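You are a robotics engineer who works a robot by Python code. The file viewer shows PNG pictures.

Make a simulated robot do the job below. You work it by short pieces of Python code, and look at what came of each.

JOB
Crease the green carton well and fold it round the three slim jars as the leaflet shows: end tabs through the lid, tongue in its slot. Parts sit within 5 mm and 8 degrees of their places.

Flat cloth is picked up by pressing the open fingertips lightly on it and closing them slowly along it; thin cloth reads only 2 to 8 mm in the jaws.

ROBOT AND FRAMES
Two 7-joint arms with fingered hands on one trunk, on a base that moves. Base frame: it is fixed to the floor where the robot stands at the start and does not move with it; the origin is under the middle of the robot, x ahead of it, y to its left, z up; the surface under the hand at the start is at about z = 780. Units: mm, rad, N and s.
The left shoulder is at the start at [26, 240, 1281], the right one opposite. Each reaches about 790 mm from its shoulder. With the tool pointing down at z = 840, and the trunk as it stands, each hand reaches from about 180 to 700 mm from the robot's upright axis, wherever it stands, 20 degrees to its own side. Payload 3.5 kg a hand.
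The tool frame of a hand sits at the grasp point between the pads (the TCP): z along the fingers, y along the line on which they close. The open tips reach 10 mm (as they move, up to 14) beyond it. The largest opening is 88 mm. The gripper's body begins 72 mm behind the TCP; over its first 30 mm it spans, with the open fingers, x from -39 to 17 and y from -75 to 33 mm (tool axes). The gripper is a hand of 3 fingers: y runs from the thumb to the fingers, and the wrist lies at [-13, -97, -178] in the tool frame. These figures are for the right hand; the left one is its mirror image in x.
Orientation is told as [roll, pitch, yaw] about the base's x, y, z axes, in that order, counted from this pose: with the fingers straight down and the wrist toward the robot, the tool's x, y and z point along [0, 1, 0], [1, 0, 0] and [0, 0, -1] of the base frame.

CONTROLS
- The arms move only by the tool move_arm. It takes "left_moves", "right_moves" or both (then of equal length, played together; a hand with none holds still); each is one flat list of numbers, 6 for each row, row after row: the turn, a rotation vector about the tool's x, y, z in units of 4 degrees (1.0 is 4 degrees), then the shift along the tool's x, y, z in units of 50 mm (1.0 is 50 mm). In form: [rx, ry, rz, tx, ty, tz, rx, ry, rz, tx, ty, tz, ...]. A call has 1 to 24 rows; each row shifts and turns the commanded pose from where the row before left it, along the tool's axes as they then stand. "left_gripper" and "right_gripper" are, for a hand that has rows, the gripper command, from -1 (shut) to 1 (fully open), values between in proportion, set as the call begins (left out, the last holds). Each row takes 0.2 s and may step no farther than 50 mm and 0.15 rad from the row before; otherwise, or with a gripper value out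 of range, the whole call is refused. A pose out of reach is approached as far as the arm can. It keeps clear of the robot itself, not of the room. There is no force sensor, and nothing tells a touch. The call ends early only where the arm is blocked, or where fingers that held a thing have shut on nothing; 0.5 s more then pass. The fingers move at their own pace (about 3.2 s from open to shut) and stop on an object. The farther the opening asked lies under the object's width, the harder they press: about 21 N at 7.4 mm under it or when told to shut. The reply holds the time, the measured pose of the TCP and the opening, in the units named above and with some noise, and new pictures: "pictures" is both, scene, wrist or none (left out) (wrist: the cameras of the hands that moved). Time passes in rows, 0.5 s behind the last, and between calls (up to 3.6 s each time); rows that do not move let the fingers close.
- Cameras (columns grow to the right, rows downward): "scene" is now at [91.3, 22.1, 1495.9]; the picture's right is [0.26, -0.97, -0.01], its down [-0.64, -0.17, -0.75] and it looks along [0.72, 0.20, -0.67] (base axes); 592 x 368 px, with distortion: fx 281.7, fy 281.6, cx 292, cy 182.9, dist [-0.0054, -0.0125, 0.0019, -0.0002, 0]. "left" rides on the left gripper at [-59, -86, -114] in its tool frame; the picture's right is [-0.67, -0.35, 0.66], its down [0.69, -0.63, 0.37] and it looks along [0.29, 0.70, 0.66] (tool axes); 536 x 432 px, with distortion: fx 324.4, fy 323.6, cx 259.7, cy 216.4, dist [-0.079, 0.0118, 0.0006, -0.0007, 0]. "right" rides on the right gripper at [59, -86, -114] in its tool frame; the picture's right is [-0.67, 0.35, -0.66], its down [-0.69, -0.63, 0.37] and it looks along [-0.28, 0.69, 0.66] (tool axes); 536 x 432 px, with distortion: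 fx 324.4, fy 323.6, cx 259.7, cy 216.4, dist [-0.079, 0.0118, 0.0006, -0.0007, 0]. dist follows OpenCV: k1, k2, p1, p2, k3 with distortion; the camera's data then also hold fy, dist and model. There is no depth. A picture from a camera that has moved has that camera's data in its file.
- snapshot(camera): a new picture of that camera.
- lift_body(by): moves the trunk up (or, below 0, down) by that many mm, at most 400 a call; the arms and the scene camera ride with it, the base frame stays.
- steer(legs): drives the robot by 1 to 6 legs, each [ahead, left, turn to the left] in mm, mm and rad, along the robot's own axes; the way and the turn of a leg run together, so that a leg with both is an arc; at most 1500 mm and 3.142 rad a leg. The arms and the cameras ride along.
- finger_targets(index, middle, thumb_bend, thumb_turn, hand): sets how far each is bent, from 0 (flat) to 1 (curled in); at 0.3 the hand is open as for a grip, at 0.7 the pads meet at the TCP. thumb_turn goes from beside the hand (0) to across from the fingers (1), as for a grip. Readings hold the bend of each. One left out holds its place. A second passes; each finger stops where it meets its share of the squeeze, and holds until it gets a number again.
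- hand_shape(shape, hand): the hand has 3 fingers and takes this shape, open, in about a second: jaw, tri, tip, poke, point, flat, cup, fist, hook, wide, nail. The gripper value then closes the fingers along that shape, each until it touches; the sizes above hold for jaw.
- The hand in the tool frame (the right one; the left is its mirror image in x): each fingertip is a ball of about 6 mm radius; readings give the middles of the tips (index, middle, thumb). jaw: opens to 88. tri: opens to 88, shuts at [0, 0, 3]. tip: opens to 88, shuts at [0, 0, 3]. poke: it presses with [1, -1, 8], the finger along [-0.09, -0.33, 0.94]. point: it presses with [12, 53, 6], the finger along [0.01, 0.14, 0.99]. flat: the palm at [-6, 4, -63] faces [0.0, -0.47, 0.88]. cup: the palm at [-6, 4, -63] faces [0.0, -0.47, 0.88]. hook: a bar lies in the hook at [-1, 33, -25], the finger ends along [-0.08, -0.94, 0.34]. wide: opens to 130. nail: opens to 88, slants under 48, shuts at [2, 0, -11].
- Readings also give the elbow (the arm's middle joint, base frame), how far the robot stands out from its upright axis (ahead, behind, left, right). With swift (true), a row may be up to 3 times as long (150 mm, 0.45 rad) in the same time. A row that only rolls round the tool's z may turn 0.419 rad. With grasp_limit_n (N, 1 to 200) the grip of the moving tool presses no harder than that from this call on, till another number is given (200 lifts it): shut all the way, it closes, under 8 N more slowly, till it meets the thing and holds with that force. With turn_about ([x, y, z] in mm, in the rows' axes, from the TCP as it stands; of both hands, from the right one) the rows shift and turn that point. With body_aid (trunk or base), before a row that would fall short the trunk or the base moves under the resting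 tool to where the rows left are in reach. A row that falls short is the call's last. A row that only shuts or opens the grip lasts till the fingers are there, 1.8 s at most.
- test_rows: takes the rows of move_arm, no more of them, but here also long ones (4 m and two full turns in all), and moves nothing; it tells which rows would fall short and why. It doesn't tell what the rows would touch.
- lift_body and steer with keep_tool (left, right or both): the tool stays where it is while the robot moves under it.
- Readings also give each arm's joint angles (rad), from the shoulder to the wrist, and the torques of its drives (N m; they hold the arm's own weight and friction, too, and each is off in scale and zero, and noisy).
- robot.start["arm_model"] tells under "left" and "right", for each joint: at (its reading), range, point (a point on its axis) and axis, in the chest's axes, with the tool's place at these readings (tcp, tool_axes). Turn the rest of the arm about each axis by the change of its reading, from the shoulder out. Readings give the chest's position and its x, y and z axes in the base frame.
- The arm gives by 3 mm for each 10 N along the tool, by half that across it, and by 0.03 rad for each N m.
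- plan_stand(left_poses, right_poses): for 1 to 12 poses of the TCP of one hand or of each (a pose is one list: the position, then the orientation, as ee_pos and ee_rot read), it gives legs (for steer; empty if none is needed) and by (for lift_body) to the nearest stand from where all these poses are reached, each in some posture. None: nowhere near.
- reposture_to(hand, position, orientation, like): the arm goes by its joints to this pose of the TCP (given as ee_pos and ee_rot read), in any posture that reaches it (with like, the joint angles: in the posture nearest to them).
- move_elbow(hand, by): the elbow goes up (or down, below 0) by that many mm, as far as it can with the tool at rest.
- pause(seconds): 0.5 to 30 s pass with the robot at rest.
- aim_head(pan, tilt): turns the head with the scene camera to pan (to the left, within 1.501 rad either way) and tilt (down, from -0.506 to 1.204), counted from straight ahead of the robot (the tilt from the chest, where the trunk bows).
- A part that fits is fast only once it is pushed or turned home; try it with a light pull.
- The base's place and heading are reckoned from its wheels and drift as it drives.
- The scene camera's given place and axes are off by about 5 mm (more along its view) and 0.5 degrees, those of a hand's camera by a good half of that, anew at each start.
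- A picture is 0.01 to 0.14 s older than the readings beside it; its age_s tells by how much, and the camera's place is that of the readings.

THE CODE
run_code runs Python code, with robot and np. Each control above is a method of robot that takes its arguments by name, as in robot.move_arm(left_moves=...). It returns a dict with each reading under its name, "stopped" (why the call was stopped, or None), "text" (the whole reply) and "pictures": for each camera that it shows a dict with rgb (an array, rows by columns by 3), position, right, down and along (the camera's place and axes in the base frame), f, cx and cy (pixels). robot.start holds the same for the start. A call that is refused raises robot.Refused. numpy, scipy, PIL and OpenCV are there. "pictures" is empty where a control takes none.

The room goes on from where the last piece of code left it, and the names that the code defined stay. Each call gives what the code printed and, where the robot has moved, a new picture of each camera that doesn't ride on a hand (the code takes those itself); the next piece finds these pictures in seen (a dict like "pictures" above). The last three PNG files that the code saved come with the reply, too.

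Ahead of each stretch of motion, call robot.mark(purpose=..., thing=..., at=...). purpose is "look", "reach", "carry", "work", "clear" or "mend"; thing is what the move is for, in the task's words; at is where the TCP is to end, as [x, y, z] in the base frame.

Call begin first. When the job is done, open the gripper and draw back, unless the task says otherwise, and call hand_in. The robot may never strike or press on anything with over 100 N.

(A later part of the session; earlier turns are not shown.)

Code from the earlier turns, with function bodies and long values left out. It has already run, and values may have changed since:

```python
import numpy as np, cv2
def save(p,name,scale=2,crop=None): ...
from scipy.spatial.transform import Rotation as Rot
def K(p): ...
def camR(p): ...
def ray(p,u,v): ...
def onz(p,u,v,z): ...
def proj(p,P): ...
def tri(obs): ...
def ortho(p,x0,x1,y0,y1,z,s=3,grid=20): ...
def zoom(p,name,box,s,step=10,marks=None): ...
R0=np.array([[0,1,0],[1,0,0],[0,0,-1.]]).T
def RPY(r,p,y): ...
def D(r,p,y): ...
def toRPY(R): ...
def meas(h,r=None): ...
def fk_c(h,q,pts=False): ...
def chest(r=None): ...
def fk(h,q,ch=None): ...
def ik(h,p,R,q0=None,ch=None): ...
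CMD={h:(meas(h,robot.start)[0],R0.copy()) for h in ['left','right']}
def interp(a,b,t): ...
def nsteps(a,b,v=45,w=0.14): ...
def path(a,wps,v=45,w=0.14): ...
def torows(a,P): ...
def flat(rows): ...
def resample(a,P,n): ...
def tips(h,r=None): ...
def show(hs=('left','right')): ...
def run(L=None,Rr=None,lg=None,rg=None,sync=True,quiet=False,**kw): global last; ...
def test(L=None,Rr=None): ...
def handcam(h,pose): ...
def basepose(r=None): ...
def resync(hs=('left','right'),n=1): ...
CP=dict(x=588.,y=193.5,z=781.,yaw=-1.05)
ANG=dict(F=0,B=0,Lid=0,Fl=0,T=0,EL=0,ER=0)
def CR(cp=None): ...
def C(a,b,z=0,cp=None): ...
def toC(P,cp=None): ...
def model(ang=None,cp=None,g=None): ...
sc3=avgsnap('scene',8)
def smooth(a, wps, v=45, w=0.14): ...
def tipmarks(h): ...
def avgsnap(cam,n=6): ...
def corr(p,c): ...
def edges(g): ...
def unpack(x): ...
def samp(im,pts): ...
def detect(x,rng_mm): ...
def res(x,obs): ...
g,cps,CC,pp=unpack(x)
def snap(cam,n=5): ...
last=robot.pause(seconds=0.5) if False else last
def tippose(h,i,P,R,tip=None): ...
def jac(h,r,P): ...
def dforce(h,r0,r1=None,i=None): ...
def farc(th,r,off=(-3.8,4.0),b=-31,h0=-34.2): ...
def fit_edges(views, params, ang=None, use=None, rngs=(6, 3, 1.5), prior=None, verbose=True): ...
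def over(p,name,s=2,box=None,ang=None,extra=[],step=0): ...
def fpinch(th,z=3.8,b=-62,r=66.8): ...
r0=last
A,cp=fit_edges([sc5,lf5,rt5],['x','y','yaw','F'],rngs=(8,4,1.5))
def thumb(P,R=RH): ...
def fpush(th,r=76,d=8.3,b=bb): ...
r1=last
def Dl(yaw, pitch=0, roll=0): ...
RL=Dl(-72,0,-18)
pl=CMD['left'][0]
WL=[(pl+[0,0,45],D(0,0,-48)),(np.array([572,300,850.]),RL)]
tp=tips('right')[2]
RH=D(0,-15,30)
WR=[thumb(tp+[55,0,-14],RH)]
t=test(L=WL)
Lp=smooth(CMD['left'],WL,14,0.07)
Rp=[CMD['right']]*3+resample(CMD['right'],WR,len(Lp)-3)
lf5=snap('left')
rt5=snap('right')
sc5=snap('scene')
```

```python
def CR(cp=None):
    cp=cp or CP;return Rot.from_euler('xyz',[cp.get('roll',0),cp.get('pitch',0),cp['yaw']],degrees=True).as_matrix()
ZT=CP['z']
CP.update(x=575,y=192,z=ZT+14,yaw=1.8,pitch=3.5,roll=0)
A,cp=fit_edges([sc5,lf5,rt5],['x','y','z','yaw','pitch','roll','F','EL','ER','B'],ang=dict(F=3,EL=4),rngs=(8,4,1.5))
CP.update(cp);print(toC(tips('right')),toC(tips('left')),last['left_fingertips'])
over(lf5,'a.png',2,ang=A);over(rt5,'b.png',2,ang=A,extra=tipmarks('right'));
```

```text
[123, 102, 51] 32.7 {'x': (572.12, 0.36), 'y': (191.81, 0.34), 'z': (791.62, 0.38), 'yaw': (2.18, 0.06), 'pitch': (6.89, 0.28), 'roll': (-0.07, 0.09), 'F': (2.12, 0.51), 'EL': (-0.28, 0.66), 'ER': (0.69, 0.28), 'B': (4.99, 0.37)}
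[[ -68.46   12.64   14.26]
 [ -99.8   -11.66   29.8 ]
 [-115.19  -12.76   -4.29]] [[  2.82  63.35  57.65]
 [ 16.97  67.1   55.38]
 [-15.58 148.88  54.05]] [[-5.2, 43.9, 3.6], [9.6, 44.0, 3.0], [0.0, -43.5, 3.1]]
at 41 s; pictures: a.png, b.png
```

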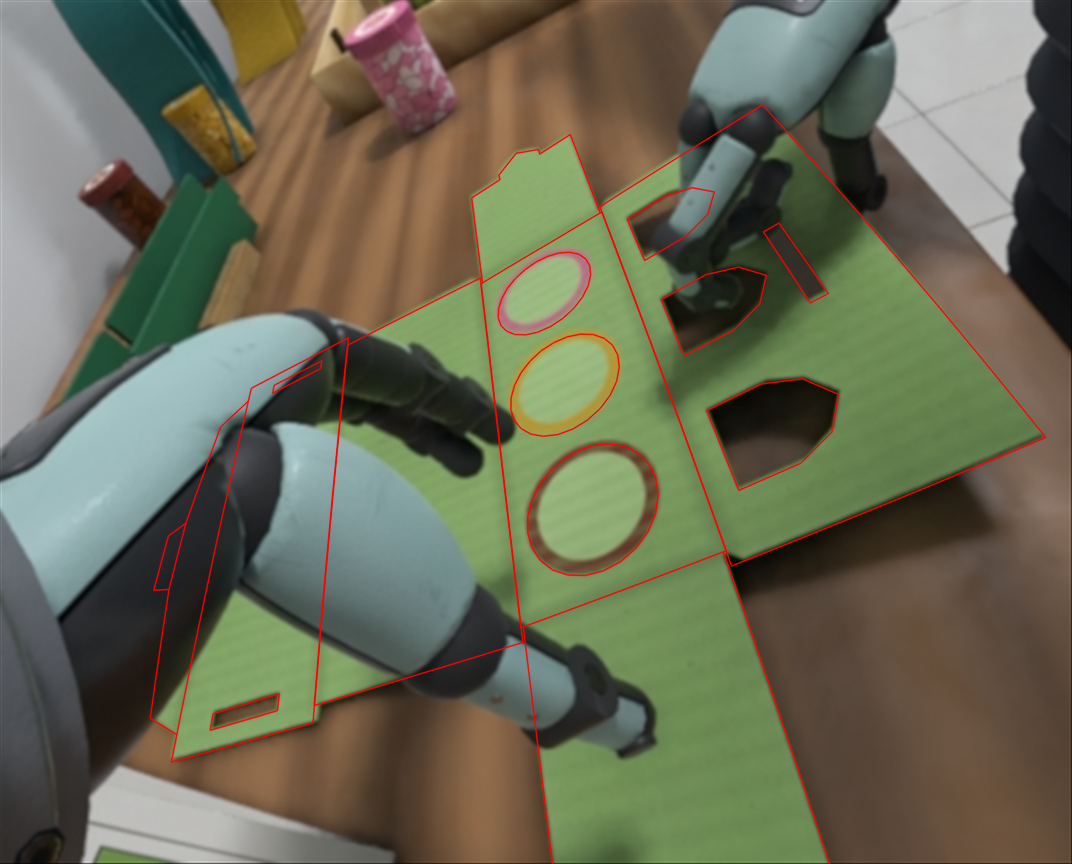

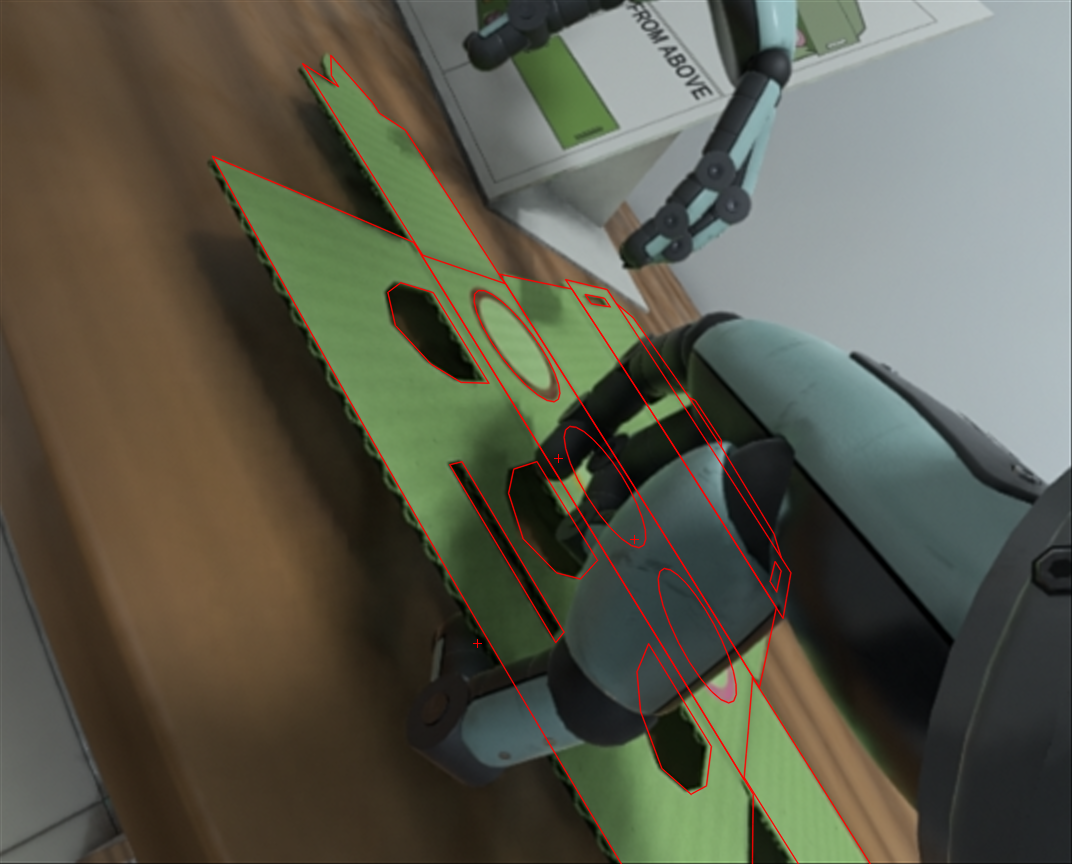

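```python
CP.update(z=ZT,pitch=0,roll=0,x=571.7)
rl0=last
RL=Dl(-72,-1.5,-18)
PL=(C(7,112,7.5),RL)
robot.mark(purpose='work',thing='green carton: crease the front wall',at=list(thumb(fpush(110),RH)[0]))
run(L=path(CMD['left'],[(PL[0]+[0,0,18],RL,14),(PL[0],RL,5)]))
print(toC(tips('left')),dforce('left',rl0),toC(tips('right')))
run(Rr=[thumb(fpush(t,r),RH) for t,r in ((22,78),(28,77),(35,76),(43,75),(51,75),(60,75))])
lf5=snap('left');rt5=snap('right');sc5=snap('scene')
A,cp=fit_edges([sc5,lf5,rt5],['x','y','z','yaw','pitch','roll','F','EL','B'],ang=dict(F=60),rngs=(8,4,1.5))
over(lf5,'a.png',2,ang=A);over(rt5,'b.png',2,ang=A,extra=tipmarks('right'));print(dforce('left',rl0))
```

```text
left pos [575.  304.3 792. ] err [0.56 0.3  3.7 ] rpy [-17.6  -2.1 -71.6] rerr 0.73 open 74.7 
   q [0.616, 0.738, -0.604, 1.703, 1.874, -1.426, -0.106] tau [7.2, 5.52, 0.62, 0.19, -0.96, -0.66, -0.16] elbow [375.8, 595.3, 951.4]
[[ 14.07  68.41  10.93]
 [ 26.17  72.67   8.29]
 [ -7.09 155.05   6.57]] [ 0.55  2.34 14.42] [[ -67.66   12.75   32.47]
 [ -96.86  -11.59   51.68]
 [-116.52  -14.39   18.49]]
right pos [519.1 189.8 838.7] err [ 0.66 -1.21  0.07] rpy [ -0.1 -14.8  29.8] rerr 0.28 open 43.8 
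   q [1.077, 0.672, -1.478, 2.299, 0.532, -1.63, 1.92] tau [10.08, 2.55, 4.93, 2.82, -0.5, -0.2, 0.03] elbow [457.9, -170.0, 1011.5]
[72, 96, 38] 46.2 {'x': (572.91, 0.38), 'y': (190.66, 0.38), 'z': (781.88, 0.35), 'yaw': (2.97, 0.07), 'pitch': (0.87, 0.18), 'roll': (-0.14, 0.08), 'F': (59.76, 0.25), 'EL': (-0.46, 0.29), 'B': (1.6, 0.26)}
[-1.64  2.99 16.32]
at 46 s; pictures: scene, a.png, b.png
```

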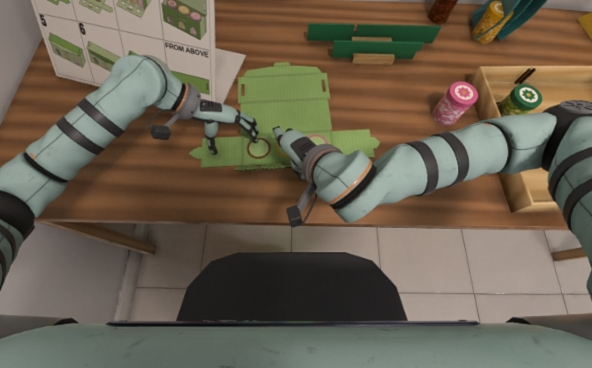

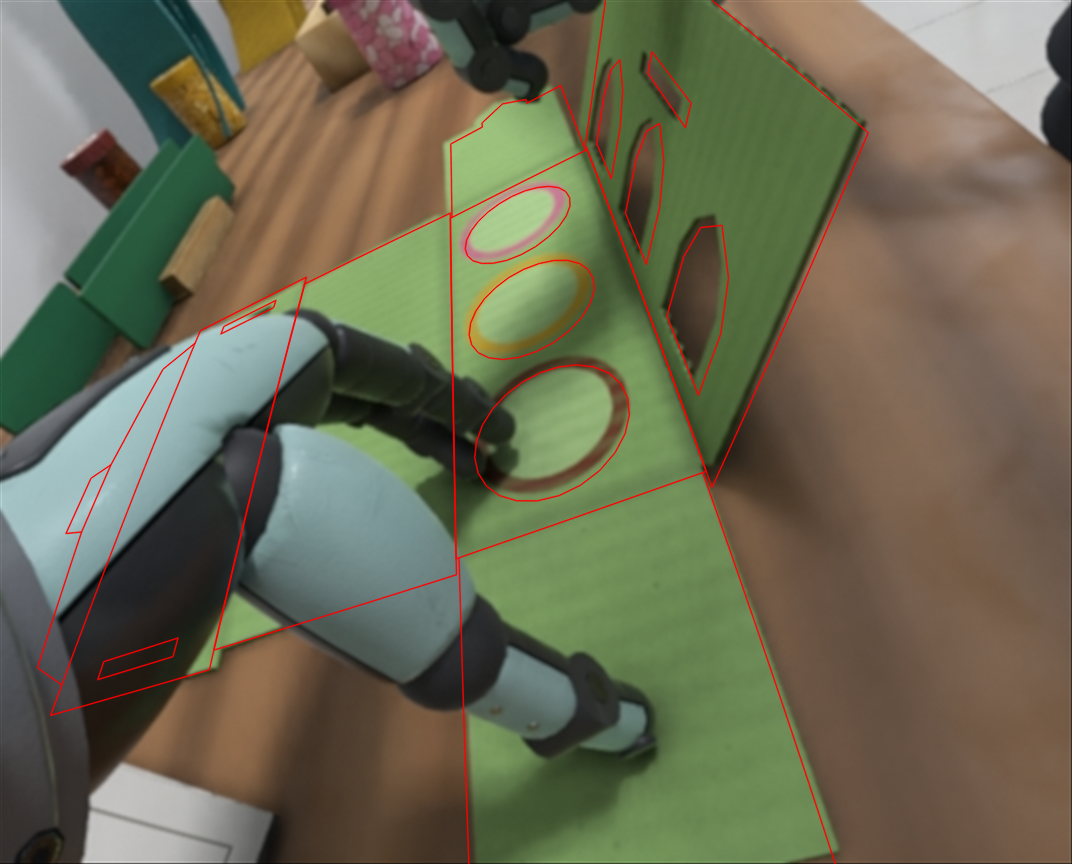

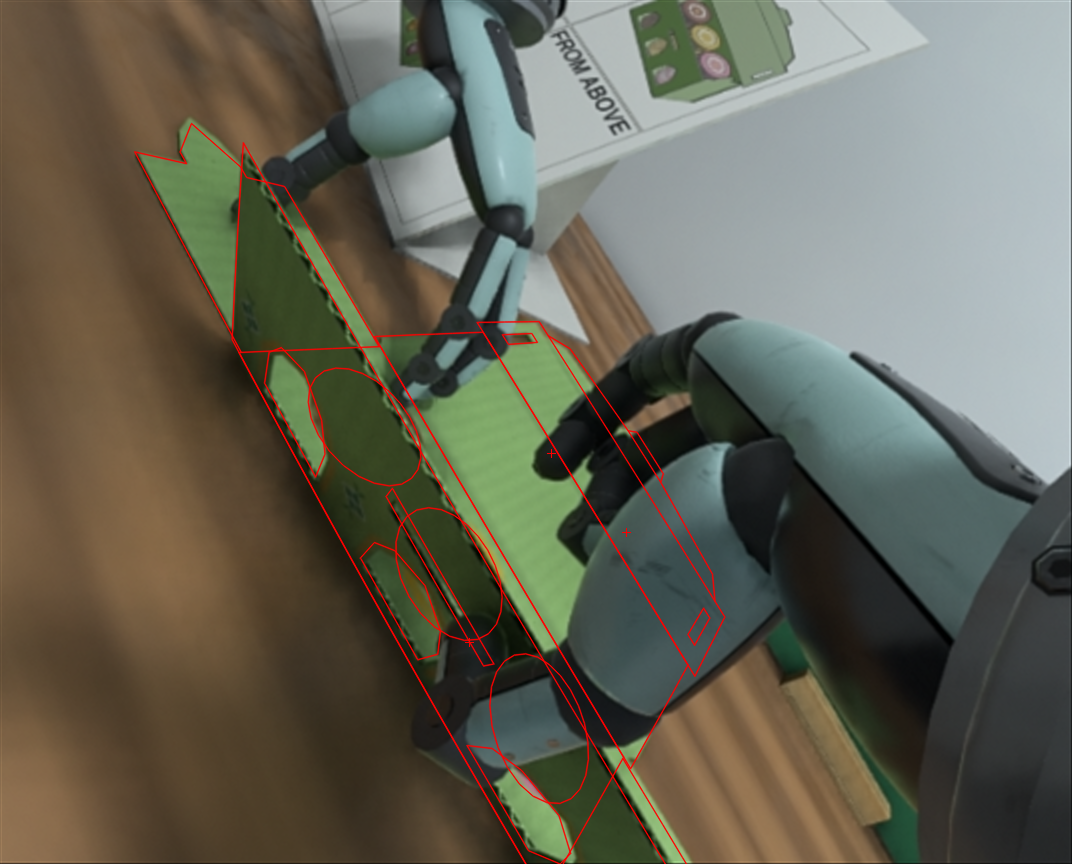

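```python
CP.update(x=572.9,y=190.7,yaw=2.9)
def fp(t,r=75): return thumb(fpush(t,r,b=-13),D(0,-15,np.interp(t,[60,105],[30,18])))
run(Rr=[fp(t) for t in (68,77,86,95,103,109,112)])
lf5=snap('left');rt5=snap('right');sc5=snap('scene')
A,cp=fit_edges([sc5,lf5,rt5],['x','y','yaw','F'],ang=dict(F=112),rngs=(8,4,1.5));CP.update(cp)
over(lf5,'a.png',2,ang=A);print(dforce('left',rl0))
run(Rr=[thumb(fpush(t,75,b=-13),CMD['right'][1]) for t in (104,94,84,75,68)])
lf5=snap('left');rt5=snap('right');sc5=snap('scene')
over(lf5,'b.png',2,ang=dict(F=80));over(rt5,'c.png',2,ang=dict(F=80));
```

```text
right pos [586.8 184.1 850.7] err [-0.46 -1.14  0.23] rpy [ -0.2 -14.7  18.2] rerr 0.37 open 43.8 
   q [1.121, 0.63, -1.365, 2.135, 0.668, -1.702, 1.984] tau [10.68, 2.85, 5.31, 2.5, -0.62, -0.14, -0.01] elbow [469.3, -158.9, 1018.0]
[51, 61, 21] 21.8 {'x': (577.88, 0.39), 'y': (189.6, 0.34), 'yaw': (4.63, 0.07), 'F': (108.51, 0.18)}
[ 0.45  2.09 14.85]
right pos [535.8 176.8 845.8] err [-0.86 -2.35  1.55] rpy [ -0.2 -14.8  18.2] rerr 0.32 open 44.5 
   q [1.03, 0.613, -1.4, 2.274, 0.646, -1.892, 2.084] tau [9.29, 1.37, 4.63, 2.56, -0.38, -0.22, 0.05] elbow [455.1, -158.9, 990.9]
at 49 s; pictures: scene, a.png, b.png, c.png
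```

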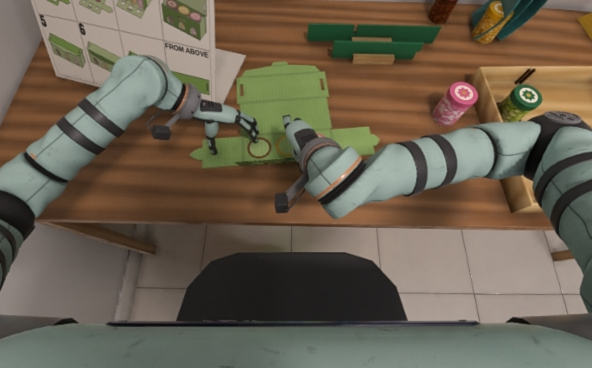

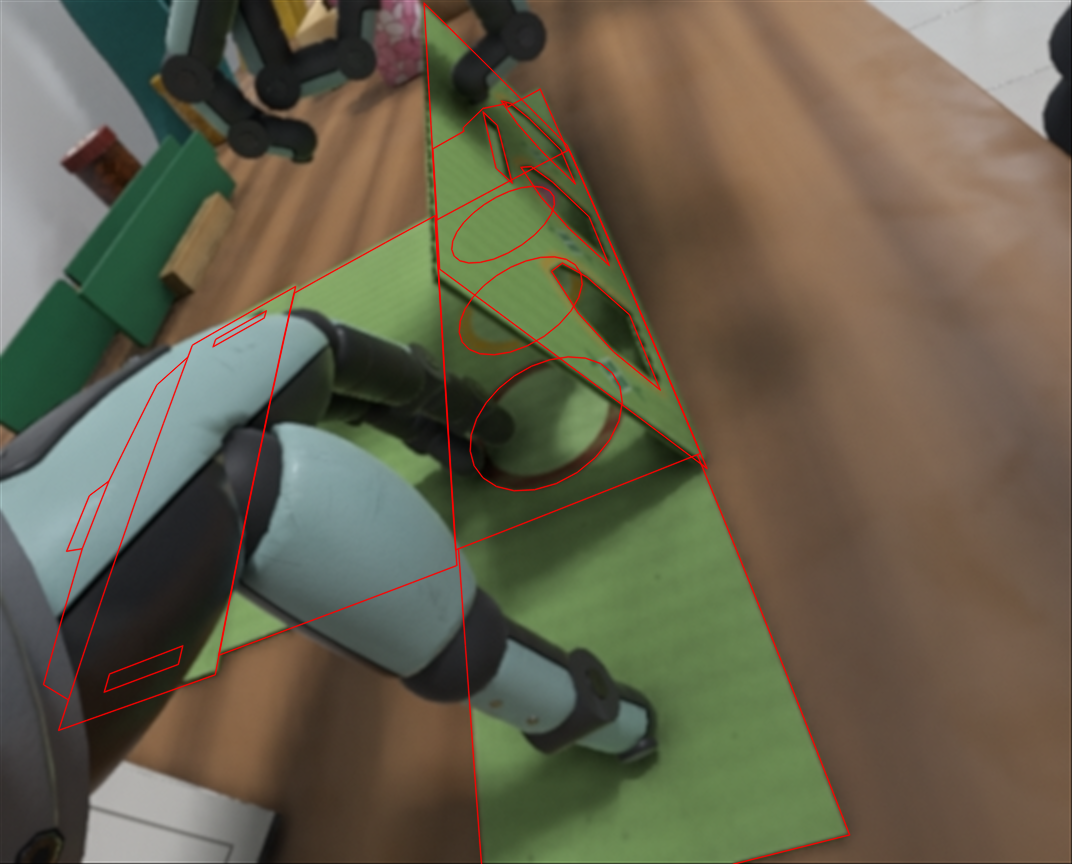

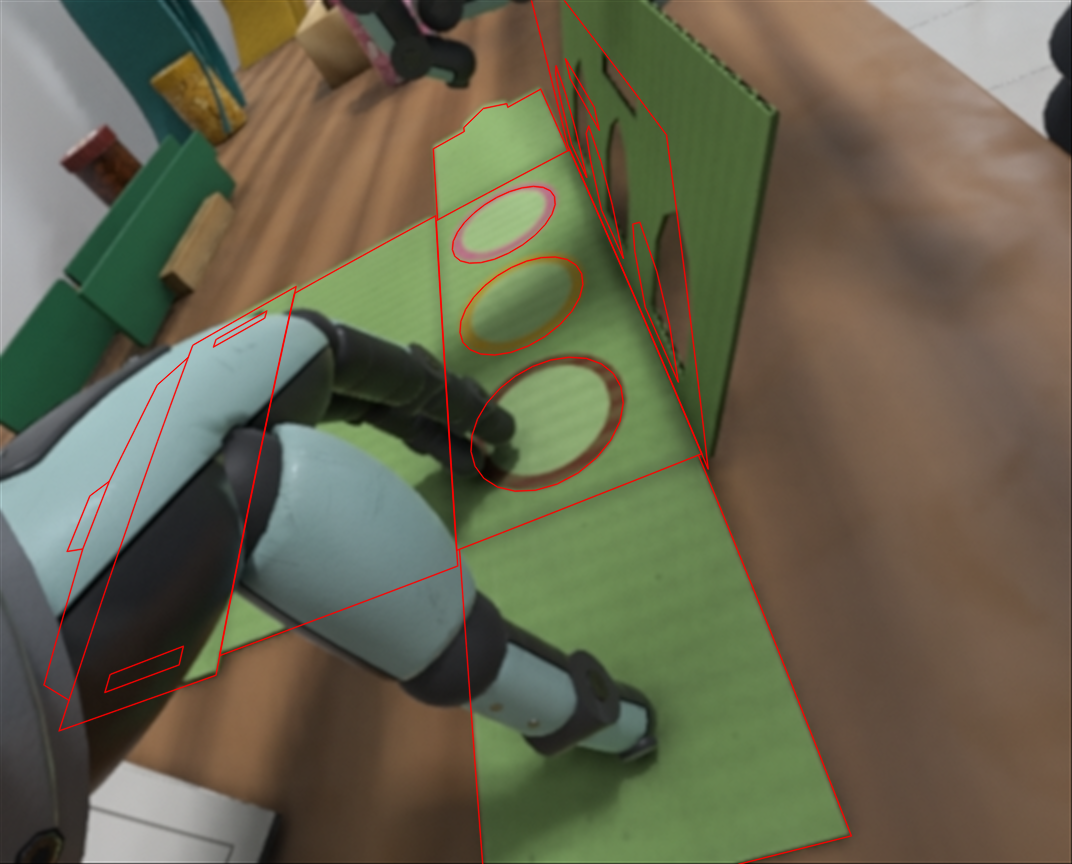

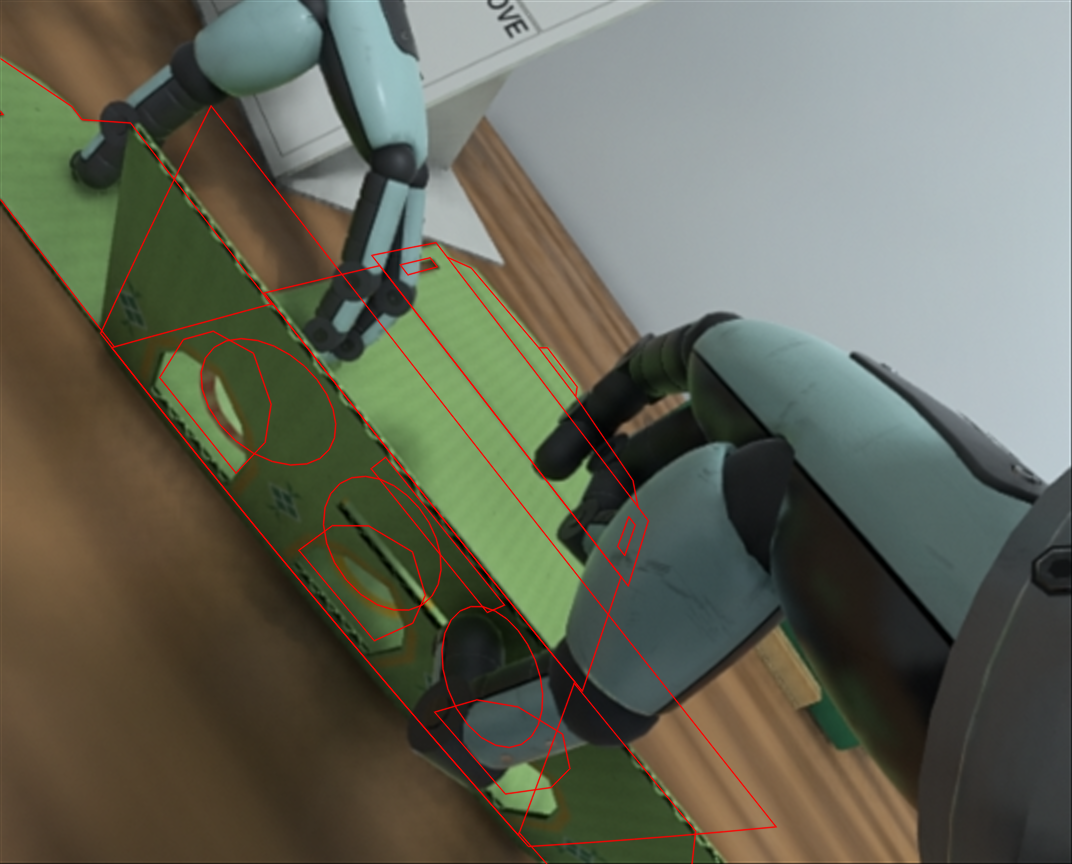

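```python
A,cp=fit_edges([sc5,lf5,rt5],['x','y','yaw','F'],ang=dict(F=68),rngs=(8,4,1.5))
for tg in (56,44,32):
    run(Rr=[thumb(fpush(t,75,b=-13),CMD['right'][1]) for t in (tg+6,tg)],quiet=True)
    lf5=snap('left');rt5=snap('right');sc5=snap('scene')
    A,cp=fit_edges([sc5,lf5,rt5],['x','y','yaw','F'],ang=dict(F=tg+4),rngs=(12,6,3,1.5));print(last['time_s'],last['right_joint torques'])
    if A['F']>tg+2:break
over(lf5,'b.png',2,ang=A);over(rt5,'c.png',2,ang=A);
```

```text
[75, 96, 24] 50.6 {'x': (577.16, 0.36), 'y': (189.34, 0.39), 'yaw': (4.56, 0.06), 'F': (68.79, 0.11)}
[86, 100, 41] 58.0 {'x': (576.17, 0.34), 'y': (189.06, 0.34), 'yaw': (4.55, 0.06), 'F': (57.39, 0.16)}
50.1 [8.92, 1.9, 4.57, 3.32, -0.44, -0.11, -0.06]
[109, 96, 44] 49.9 {'x': (576.13, 0.33), 'y': (189.02, 0.34), 'yaw': (4.58, 0.06), 'F': (52.84, 0.14)}
50.9 [8.75, 1.21, 4.11, 3.33, -0.37, -0.08, 0.0]
at 51 s; pictures: scene, b.png, c.png
```

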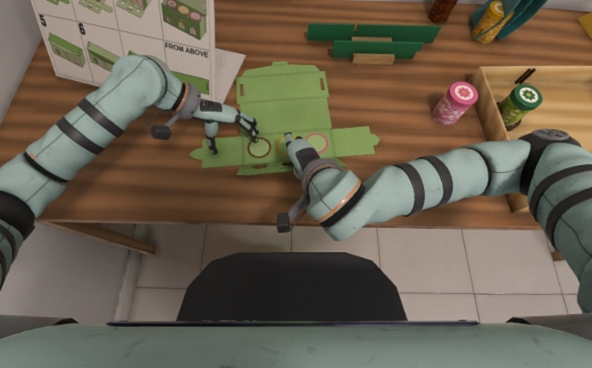

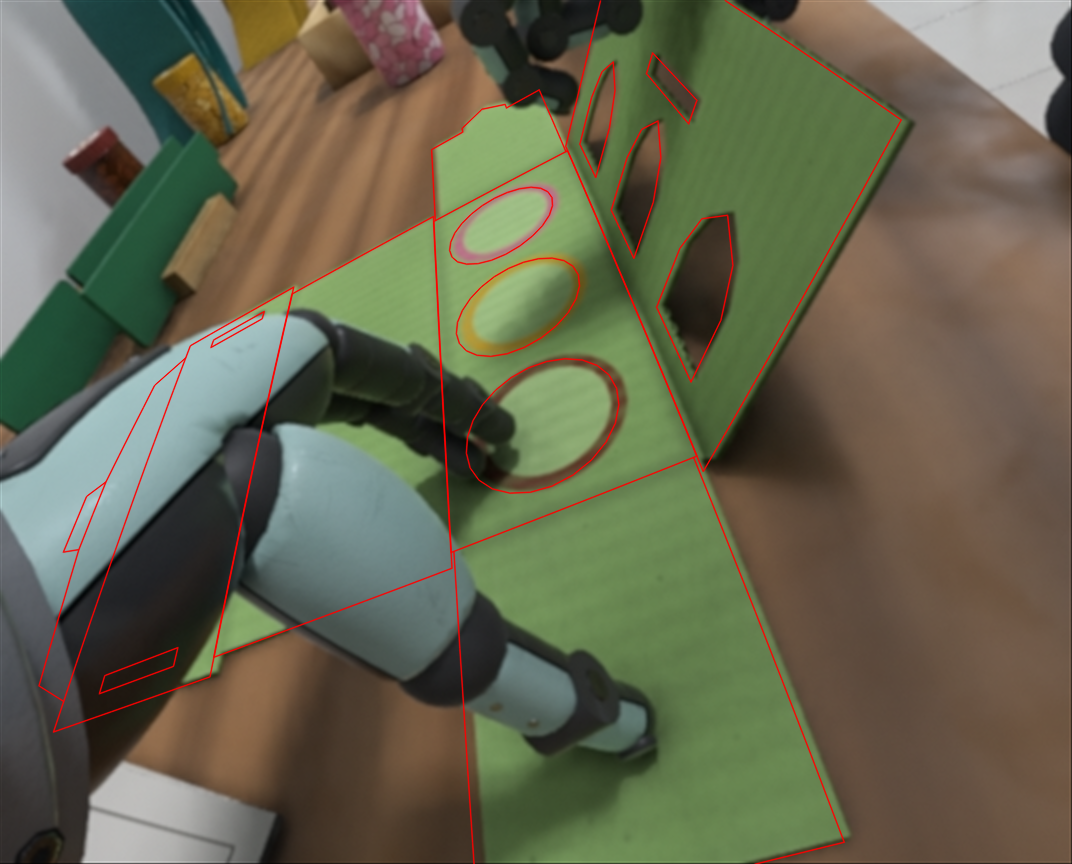

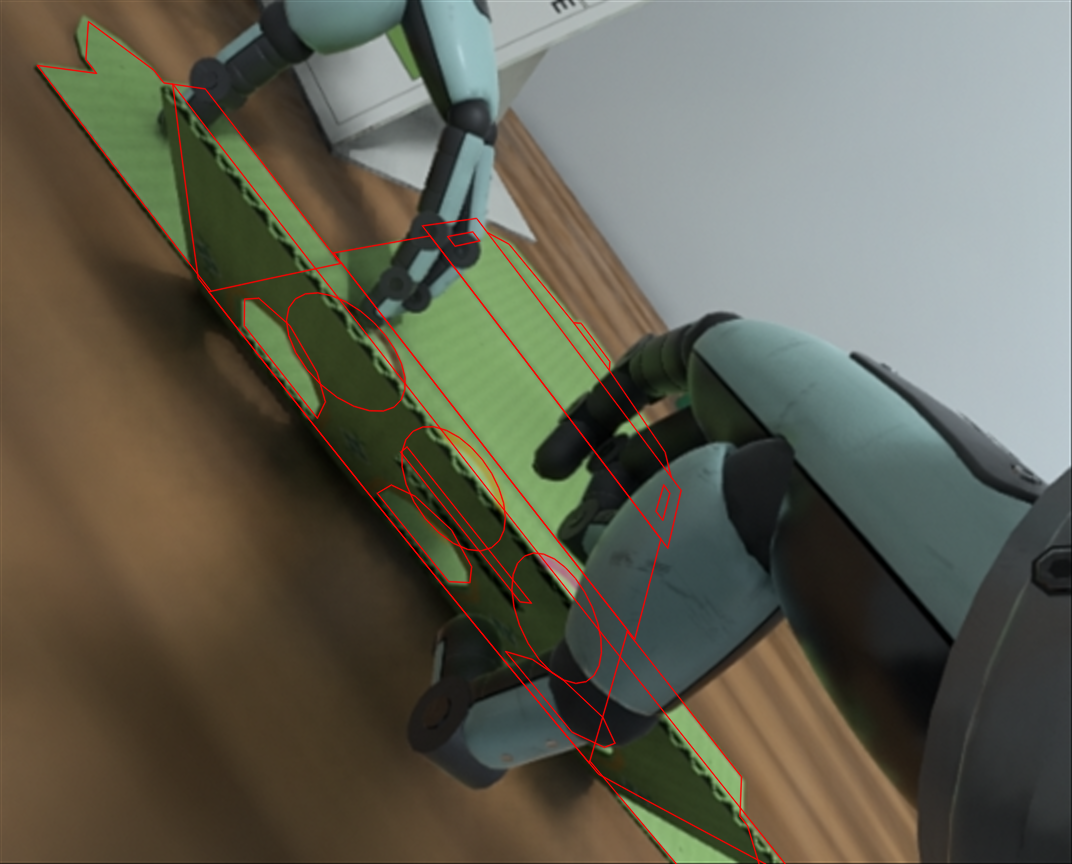

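```python
CP.update(x=577,y=189.2,yaw=4.57);ANG['F']=52.8
RL=Dl(-31,-1,-14);PL=(C(40,108,8),RL)
pl=CMD['left']
WL=[(pl[0]+[2,0,16],pl[1]),(PL[0]+[0,0,16],RL)]
def fp(t,r=75,b=0): return thumb(fpush(t,r,b=b),D(0,-15,14))
t=test(L=WL+[PL]);assert 'every row' in t
t=test(Rr=[fp(90),fp(148),fp(172)]);assert 'every row' in t
robot.mark(purpose='reach',thing='green carton: hold it down',at=list(PL[0]))
run(L=smooth(pl,WL,10,0.09),quiet=True);rl0=last
run(L=path(CMD['left'],[PL],5));print(toC(tips('left')),dforce('left',rl0))
robot.mark(purpose='work',thing='green carton: crease the front wall',at=list(fp(148)[0]))
run(Rr=[fp(t,b=b) for t,b in [(47,-6),(51,0)]+[(t,0) for t in (60,72,84,96,108,120,131,141,148)]])
def look(params,ang,rngs=(10,5,2.5,1.5),**k):
    global lf5,rt5,sc5,A,cp
    lf5=snap('left');rt5=snap('right');sc5=snap('scene')
    A,cp=fit_edges([sc5,lf5,rt5],params,ang=ang,rngs=rngs,**k);print('t',last['time_s'])
look(['x','y','yaw','F'],dict(F=147));CP.update(cp)
over(lf5,'a.png',2,ang=A);print(dforce('left',rl0))
run(Rr=[fp(t) for t in (140,128,116,104,92,80,70,62)])
look(['x','y','yaw','F'],dict(F=75))
over(lf5,'b.png',2,ang=A);over(rt5,'c.png',2,ang=A);
```

```text
every row is in reach
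left fingertips at the last pose, as now bent (base frame): [[644.0, 273.0, 788.0], [651.0, 285.0, 784.0], [570.0, 323.0, 786.0]]
every row is in reach
right fingertips at the last pose, as now bent (base frame): [[667.0, 204.0, 815.0], [633.0, 188.0, 834.0], [613.0, 190.0, 800.0]]
left pos [610.2 300.2 791.6] err [1.93 0.16 2.8 ] rpy [-13.9  -1.9 -31. ] rerr 0.96 open 73.5 
   q [0.478, 0.702, -0.557, 1.932, 1.14, -1.232, 0.693] tau [6.81, 4.76, 0.47, 0.42, 0.1, -0.69, -0.09] elbow [340.5, 593.4, 926.9]
[[ 74.25  77.63  10.  ]
 [ 82.68  88.81   8.31]
 [  6.52 132.74   7.02]] [ 1.08  0.99 10.38]
right pos [626.1 195.6 832.4] err [-3.83 -1.67  7.79] rpy [  0.2 -14.3  14. ] rerr 0.7 open 43.8 
   q [1.124, 0.546, -1.34, 1.923, 0.642, -1.613, 1.943] tau [7.46, 3.79, 2.78, -2.4, -0.31, 0.01, 0.11] elbow [473.8, -136.8, 1010.5]
[13, 8, 4] 25.8 {'x': (580.48, 0.5), 'y': (189.96, 0.37), 'yaw': (5.1, 0.15), 'F': (136.11, 0.66)}
t 57.0
[3.16 2.58 8.85]
right pos [531.9 189.4 842.2] err [-0.15  0.19  2.05] rpy [  0.2 -15.   13.8] rerr 0.22 open 43.9 
   q [0.963, 0.524, -1.36, 2.239, 0.66, -2.032, 2.138] tau [9.15, 1.56, 4.17, 3.09, -0.41, -0.11, -0.05] elbow [444.7, -142.2, 968.3]
[42, 18, 26] 44.4 {'x': (606.66, 0.51), 'y': (188.34, 0.37), 'yaw': (12.9, 0.16), 'F': (61.87, 0.26)}
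t 59.0
at 59 s; pictures: scene, a.png, b.png, c.png
```

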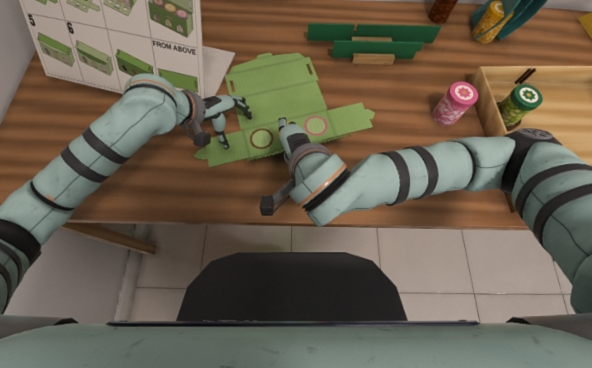

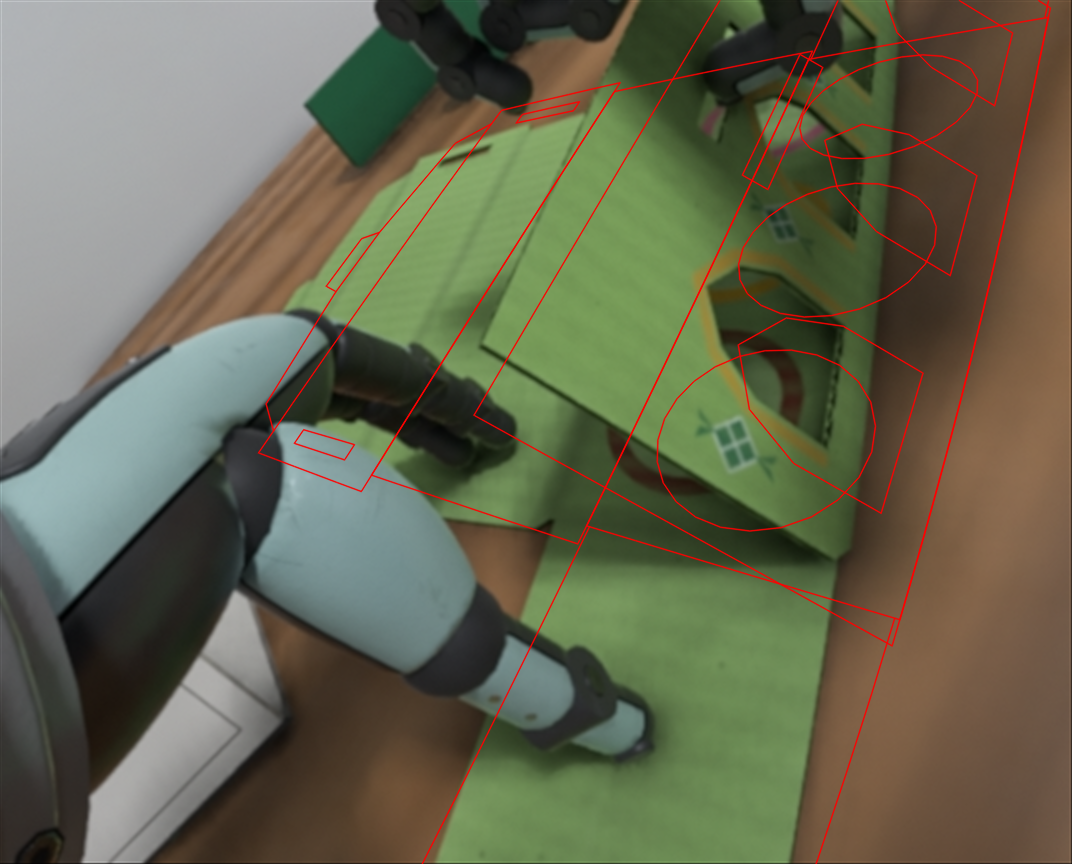

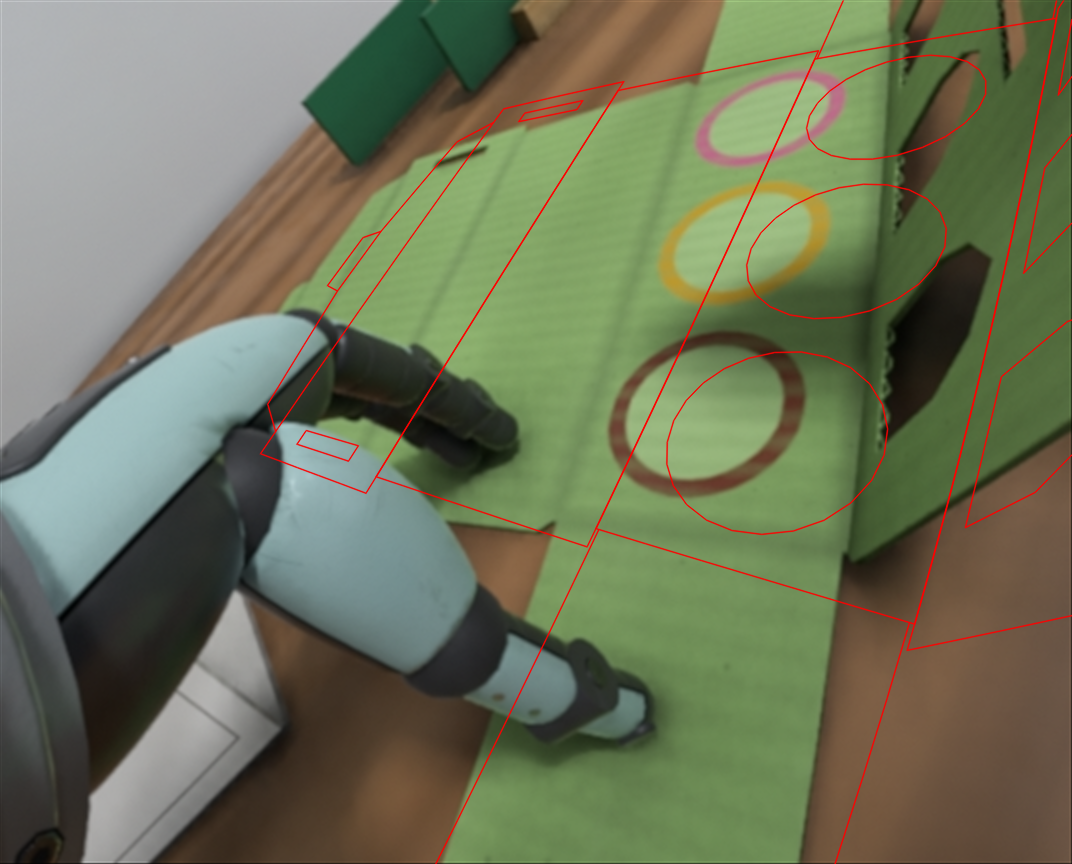

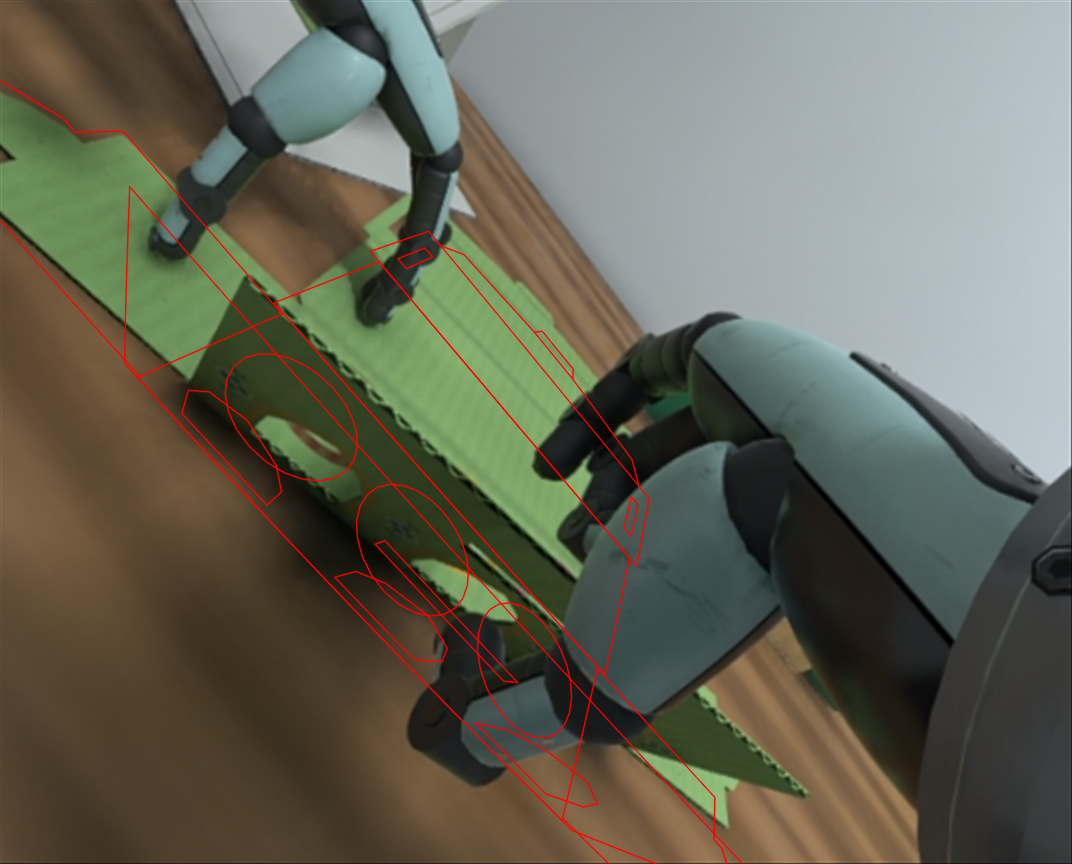

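```python
CP.update(cp)
A,cp=fit_edges([sc5,lf5,rt5],['x','y','yaw','F'],ang=dict(F=62),rngs=(10,6,3,1.5));CP.update(cp)
for th in (110,115,120,125,130,135):
    M=model(dict(F=th));print(th,proj(lf5,M['F'][2])*2,proj(lf5,M['F2'][3])*2)
print('plate before',onz(corr(sc3,CC['scene']),245.7,55.5,781),onz(corr(sc3,CC['scene']),52,77,781))
zoom(sc5,'a.png',(20,0,400,190),4);zoom(sc3,'b.png',(20,0,400,190),4)
over(lf5,'c.png',2,ang=A);
```

```text
[91, 73, 60] 64.6 {'x': (610.74, 0.32), 'y': (187.26, 0.34), 'yaw': (14.83, 0.06), 'F': (60.32, 0.13)}
110 [[537.95 304.86]] [[746.71 267.98]]
115 [[507.38 323.13]] [[728.64 276.38]]
120 [[483.98 341.55]] [[712.69 285.46]]
125 [[466.78 359.83]] [[698.87 295.07]]
130 [[454.94 377.77]] [[687.15 305.07]]
135 [[447.67 395.23]] [[677.5  315.34]]
plate before [837.53 292.57 781.  ] [779.64 765.51 781.  ]
at 59 s; pictures: a.png, b.png, c.png
```

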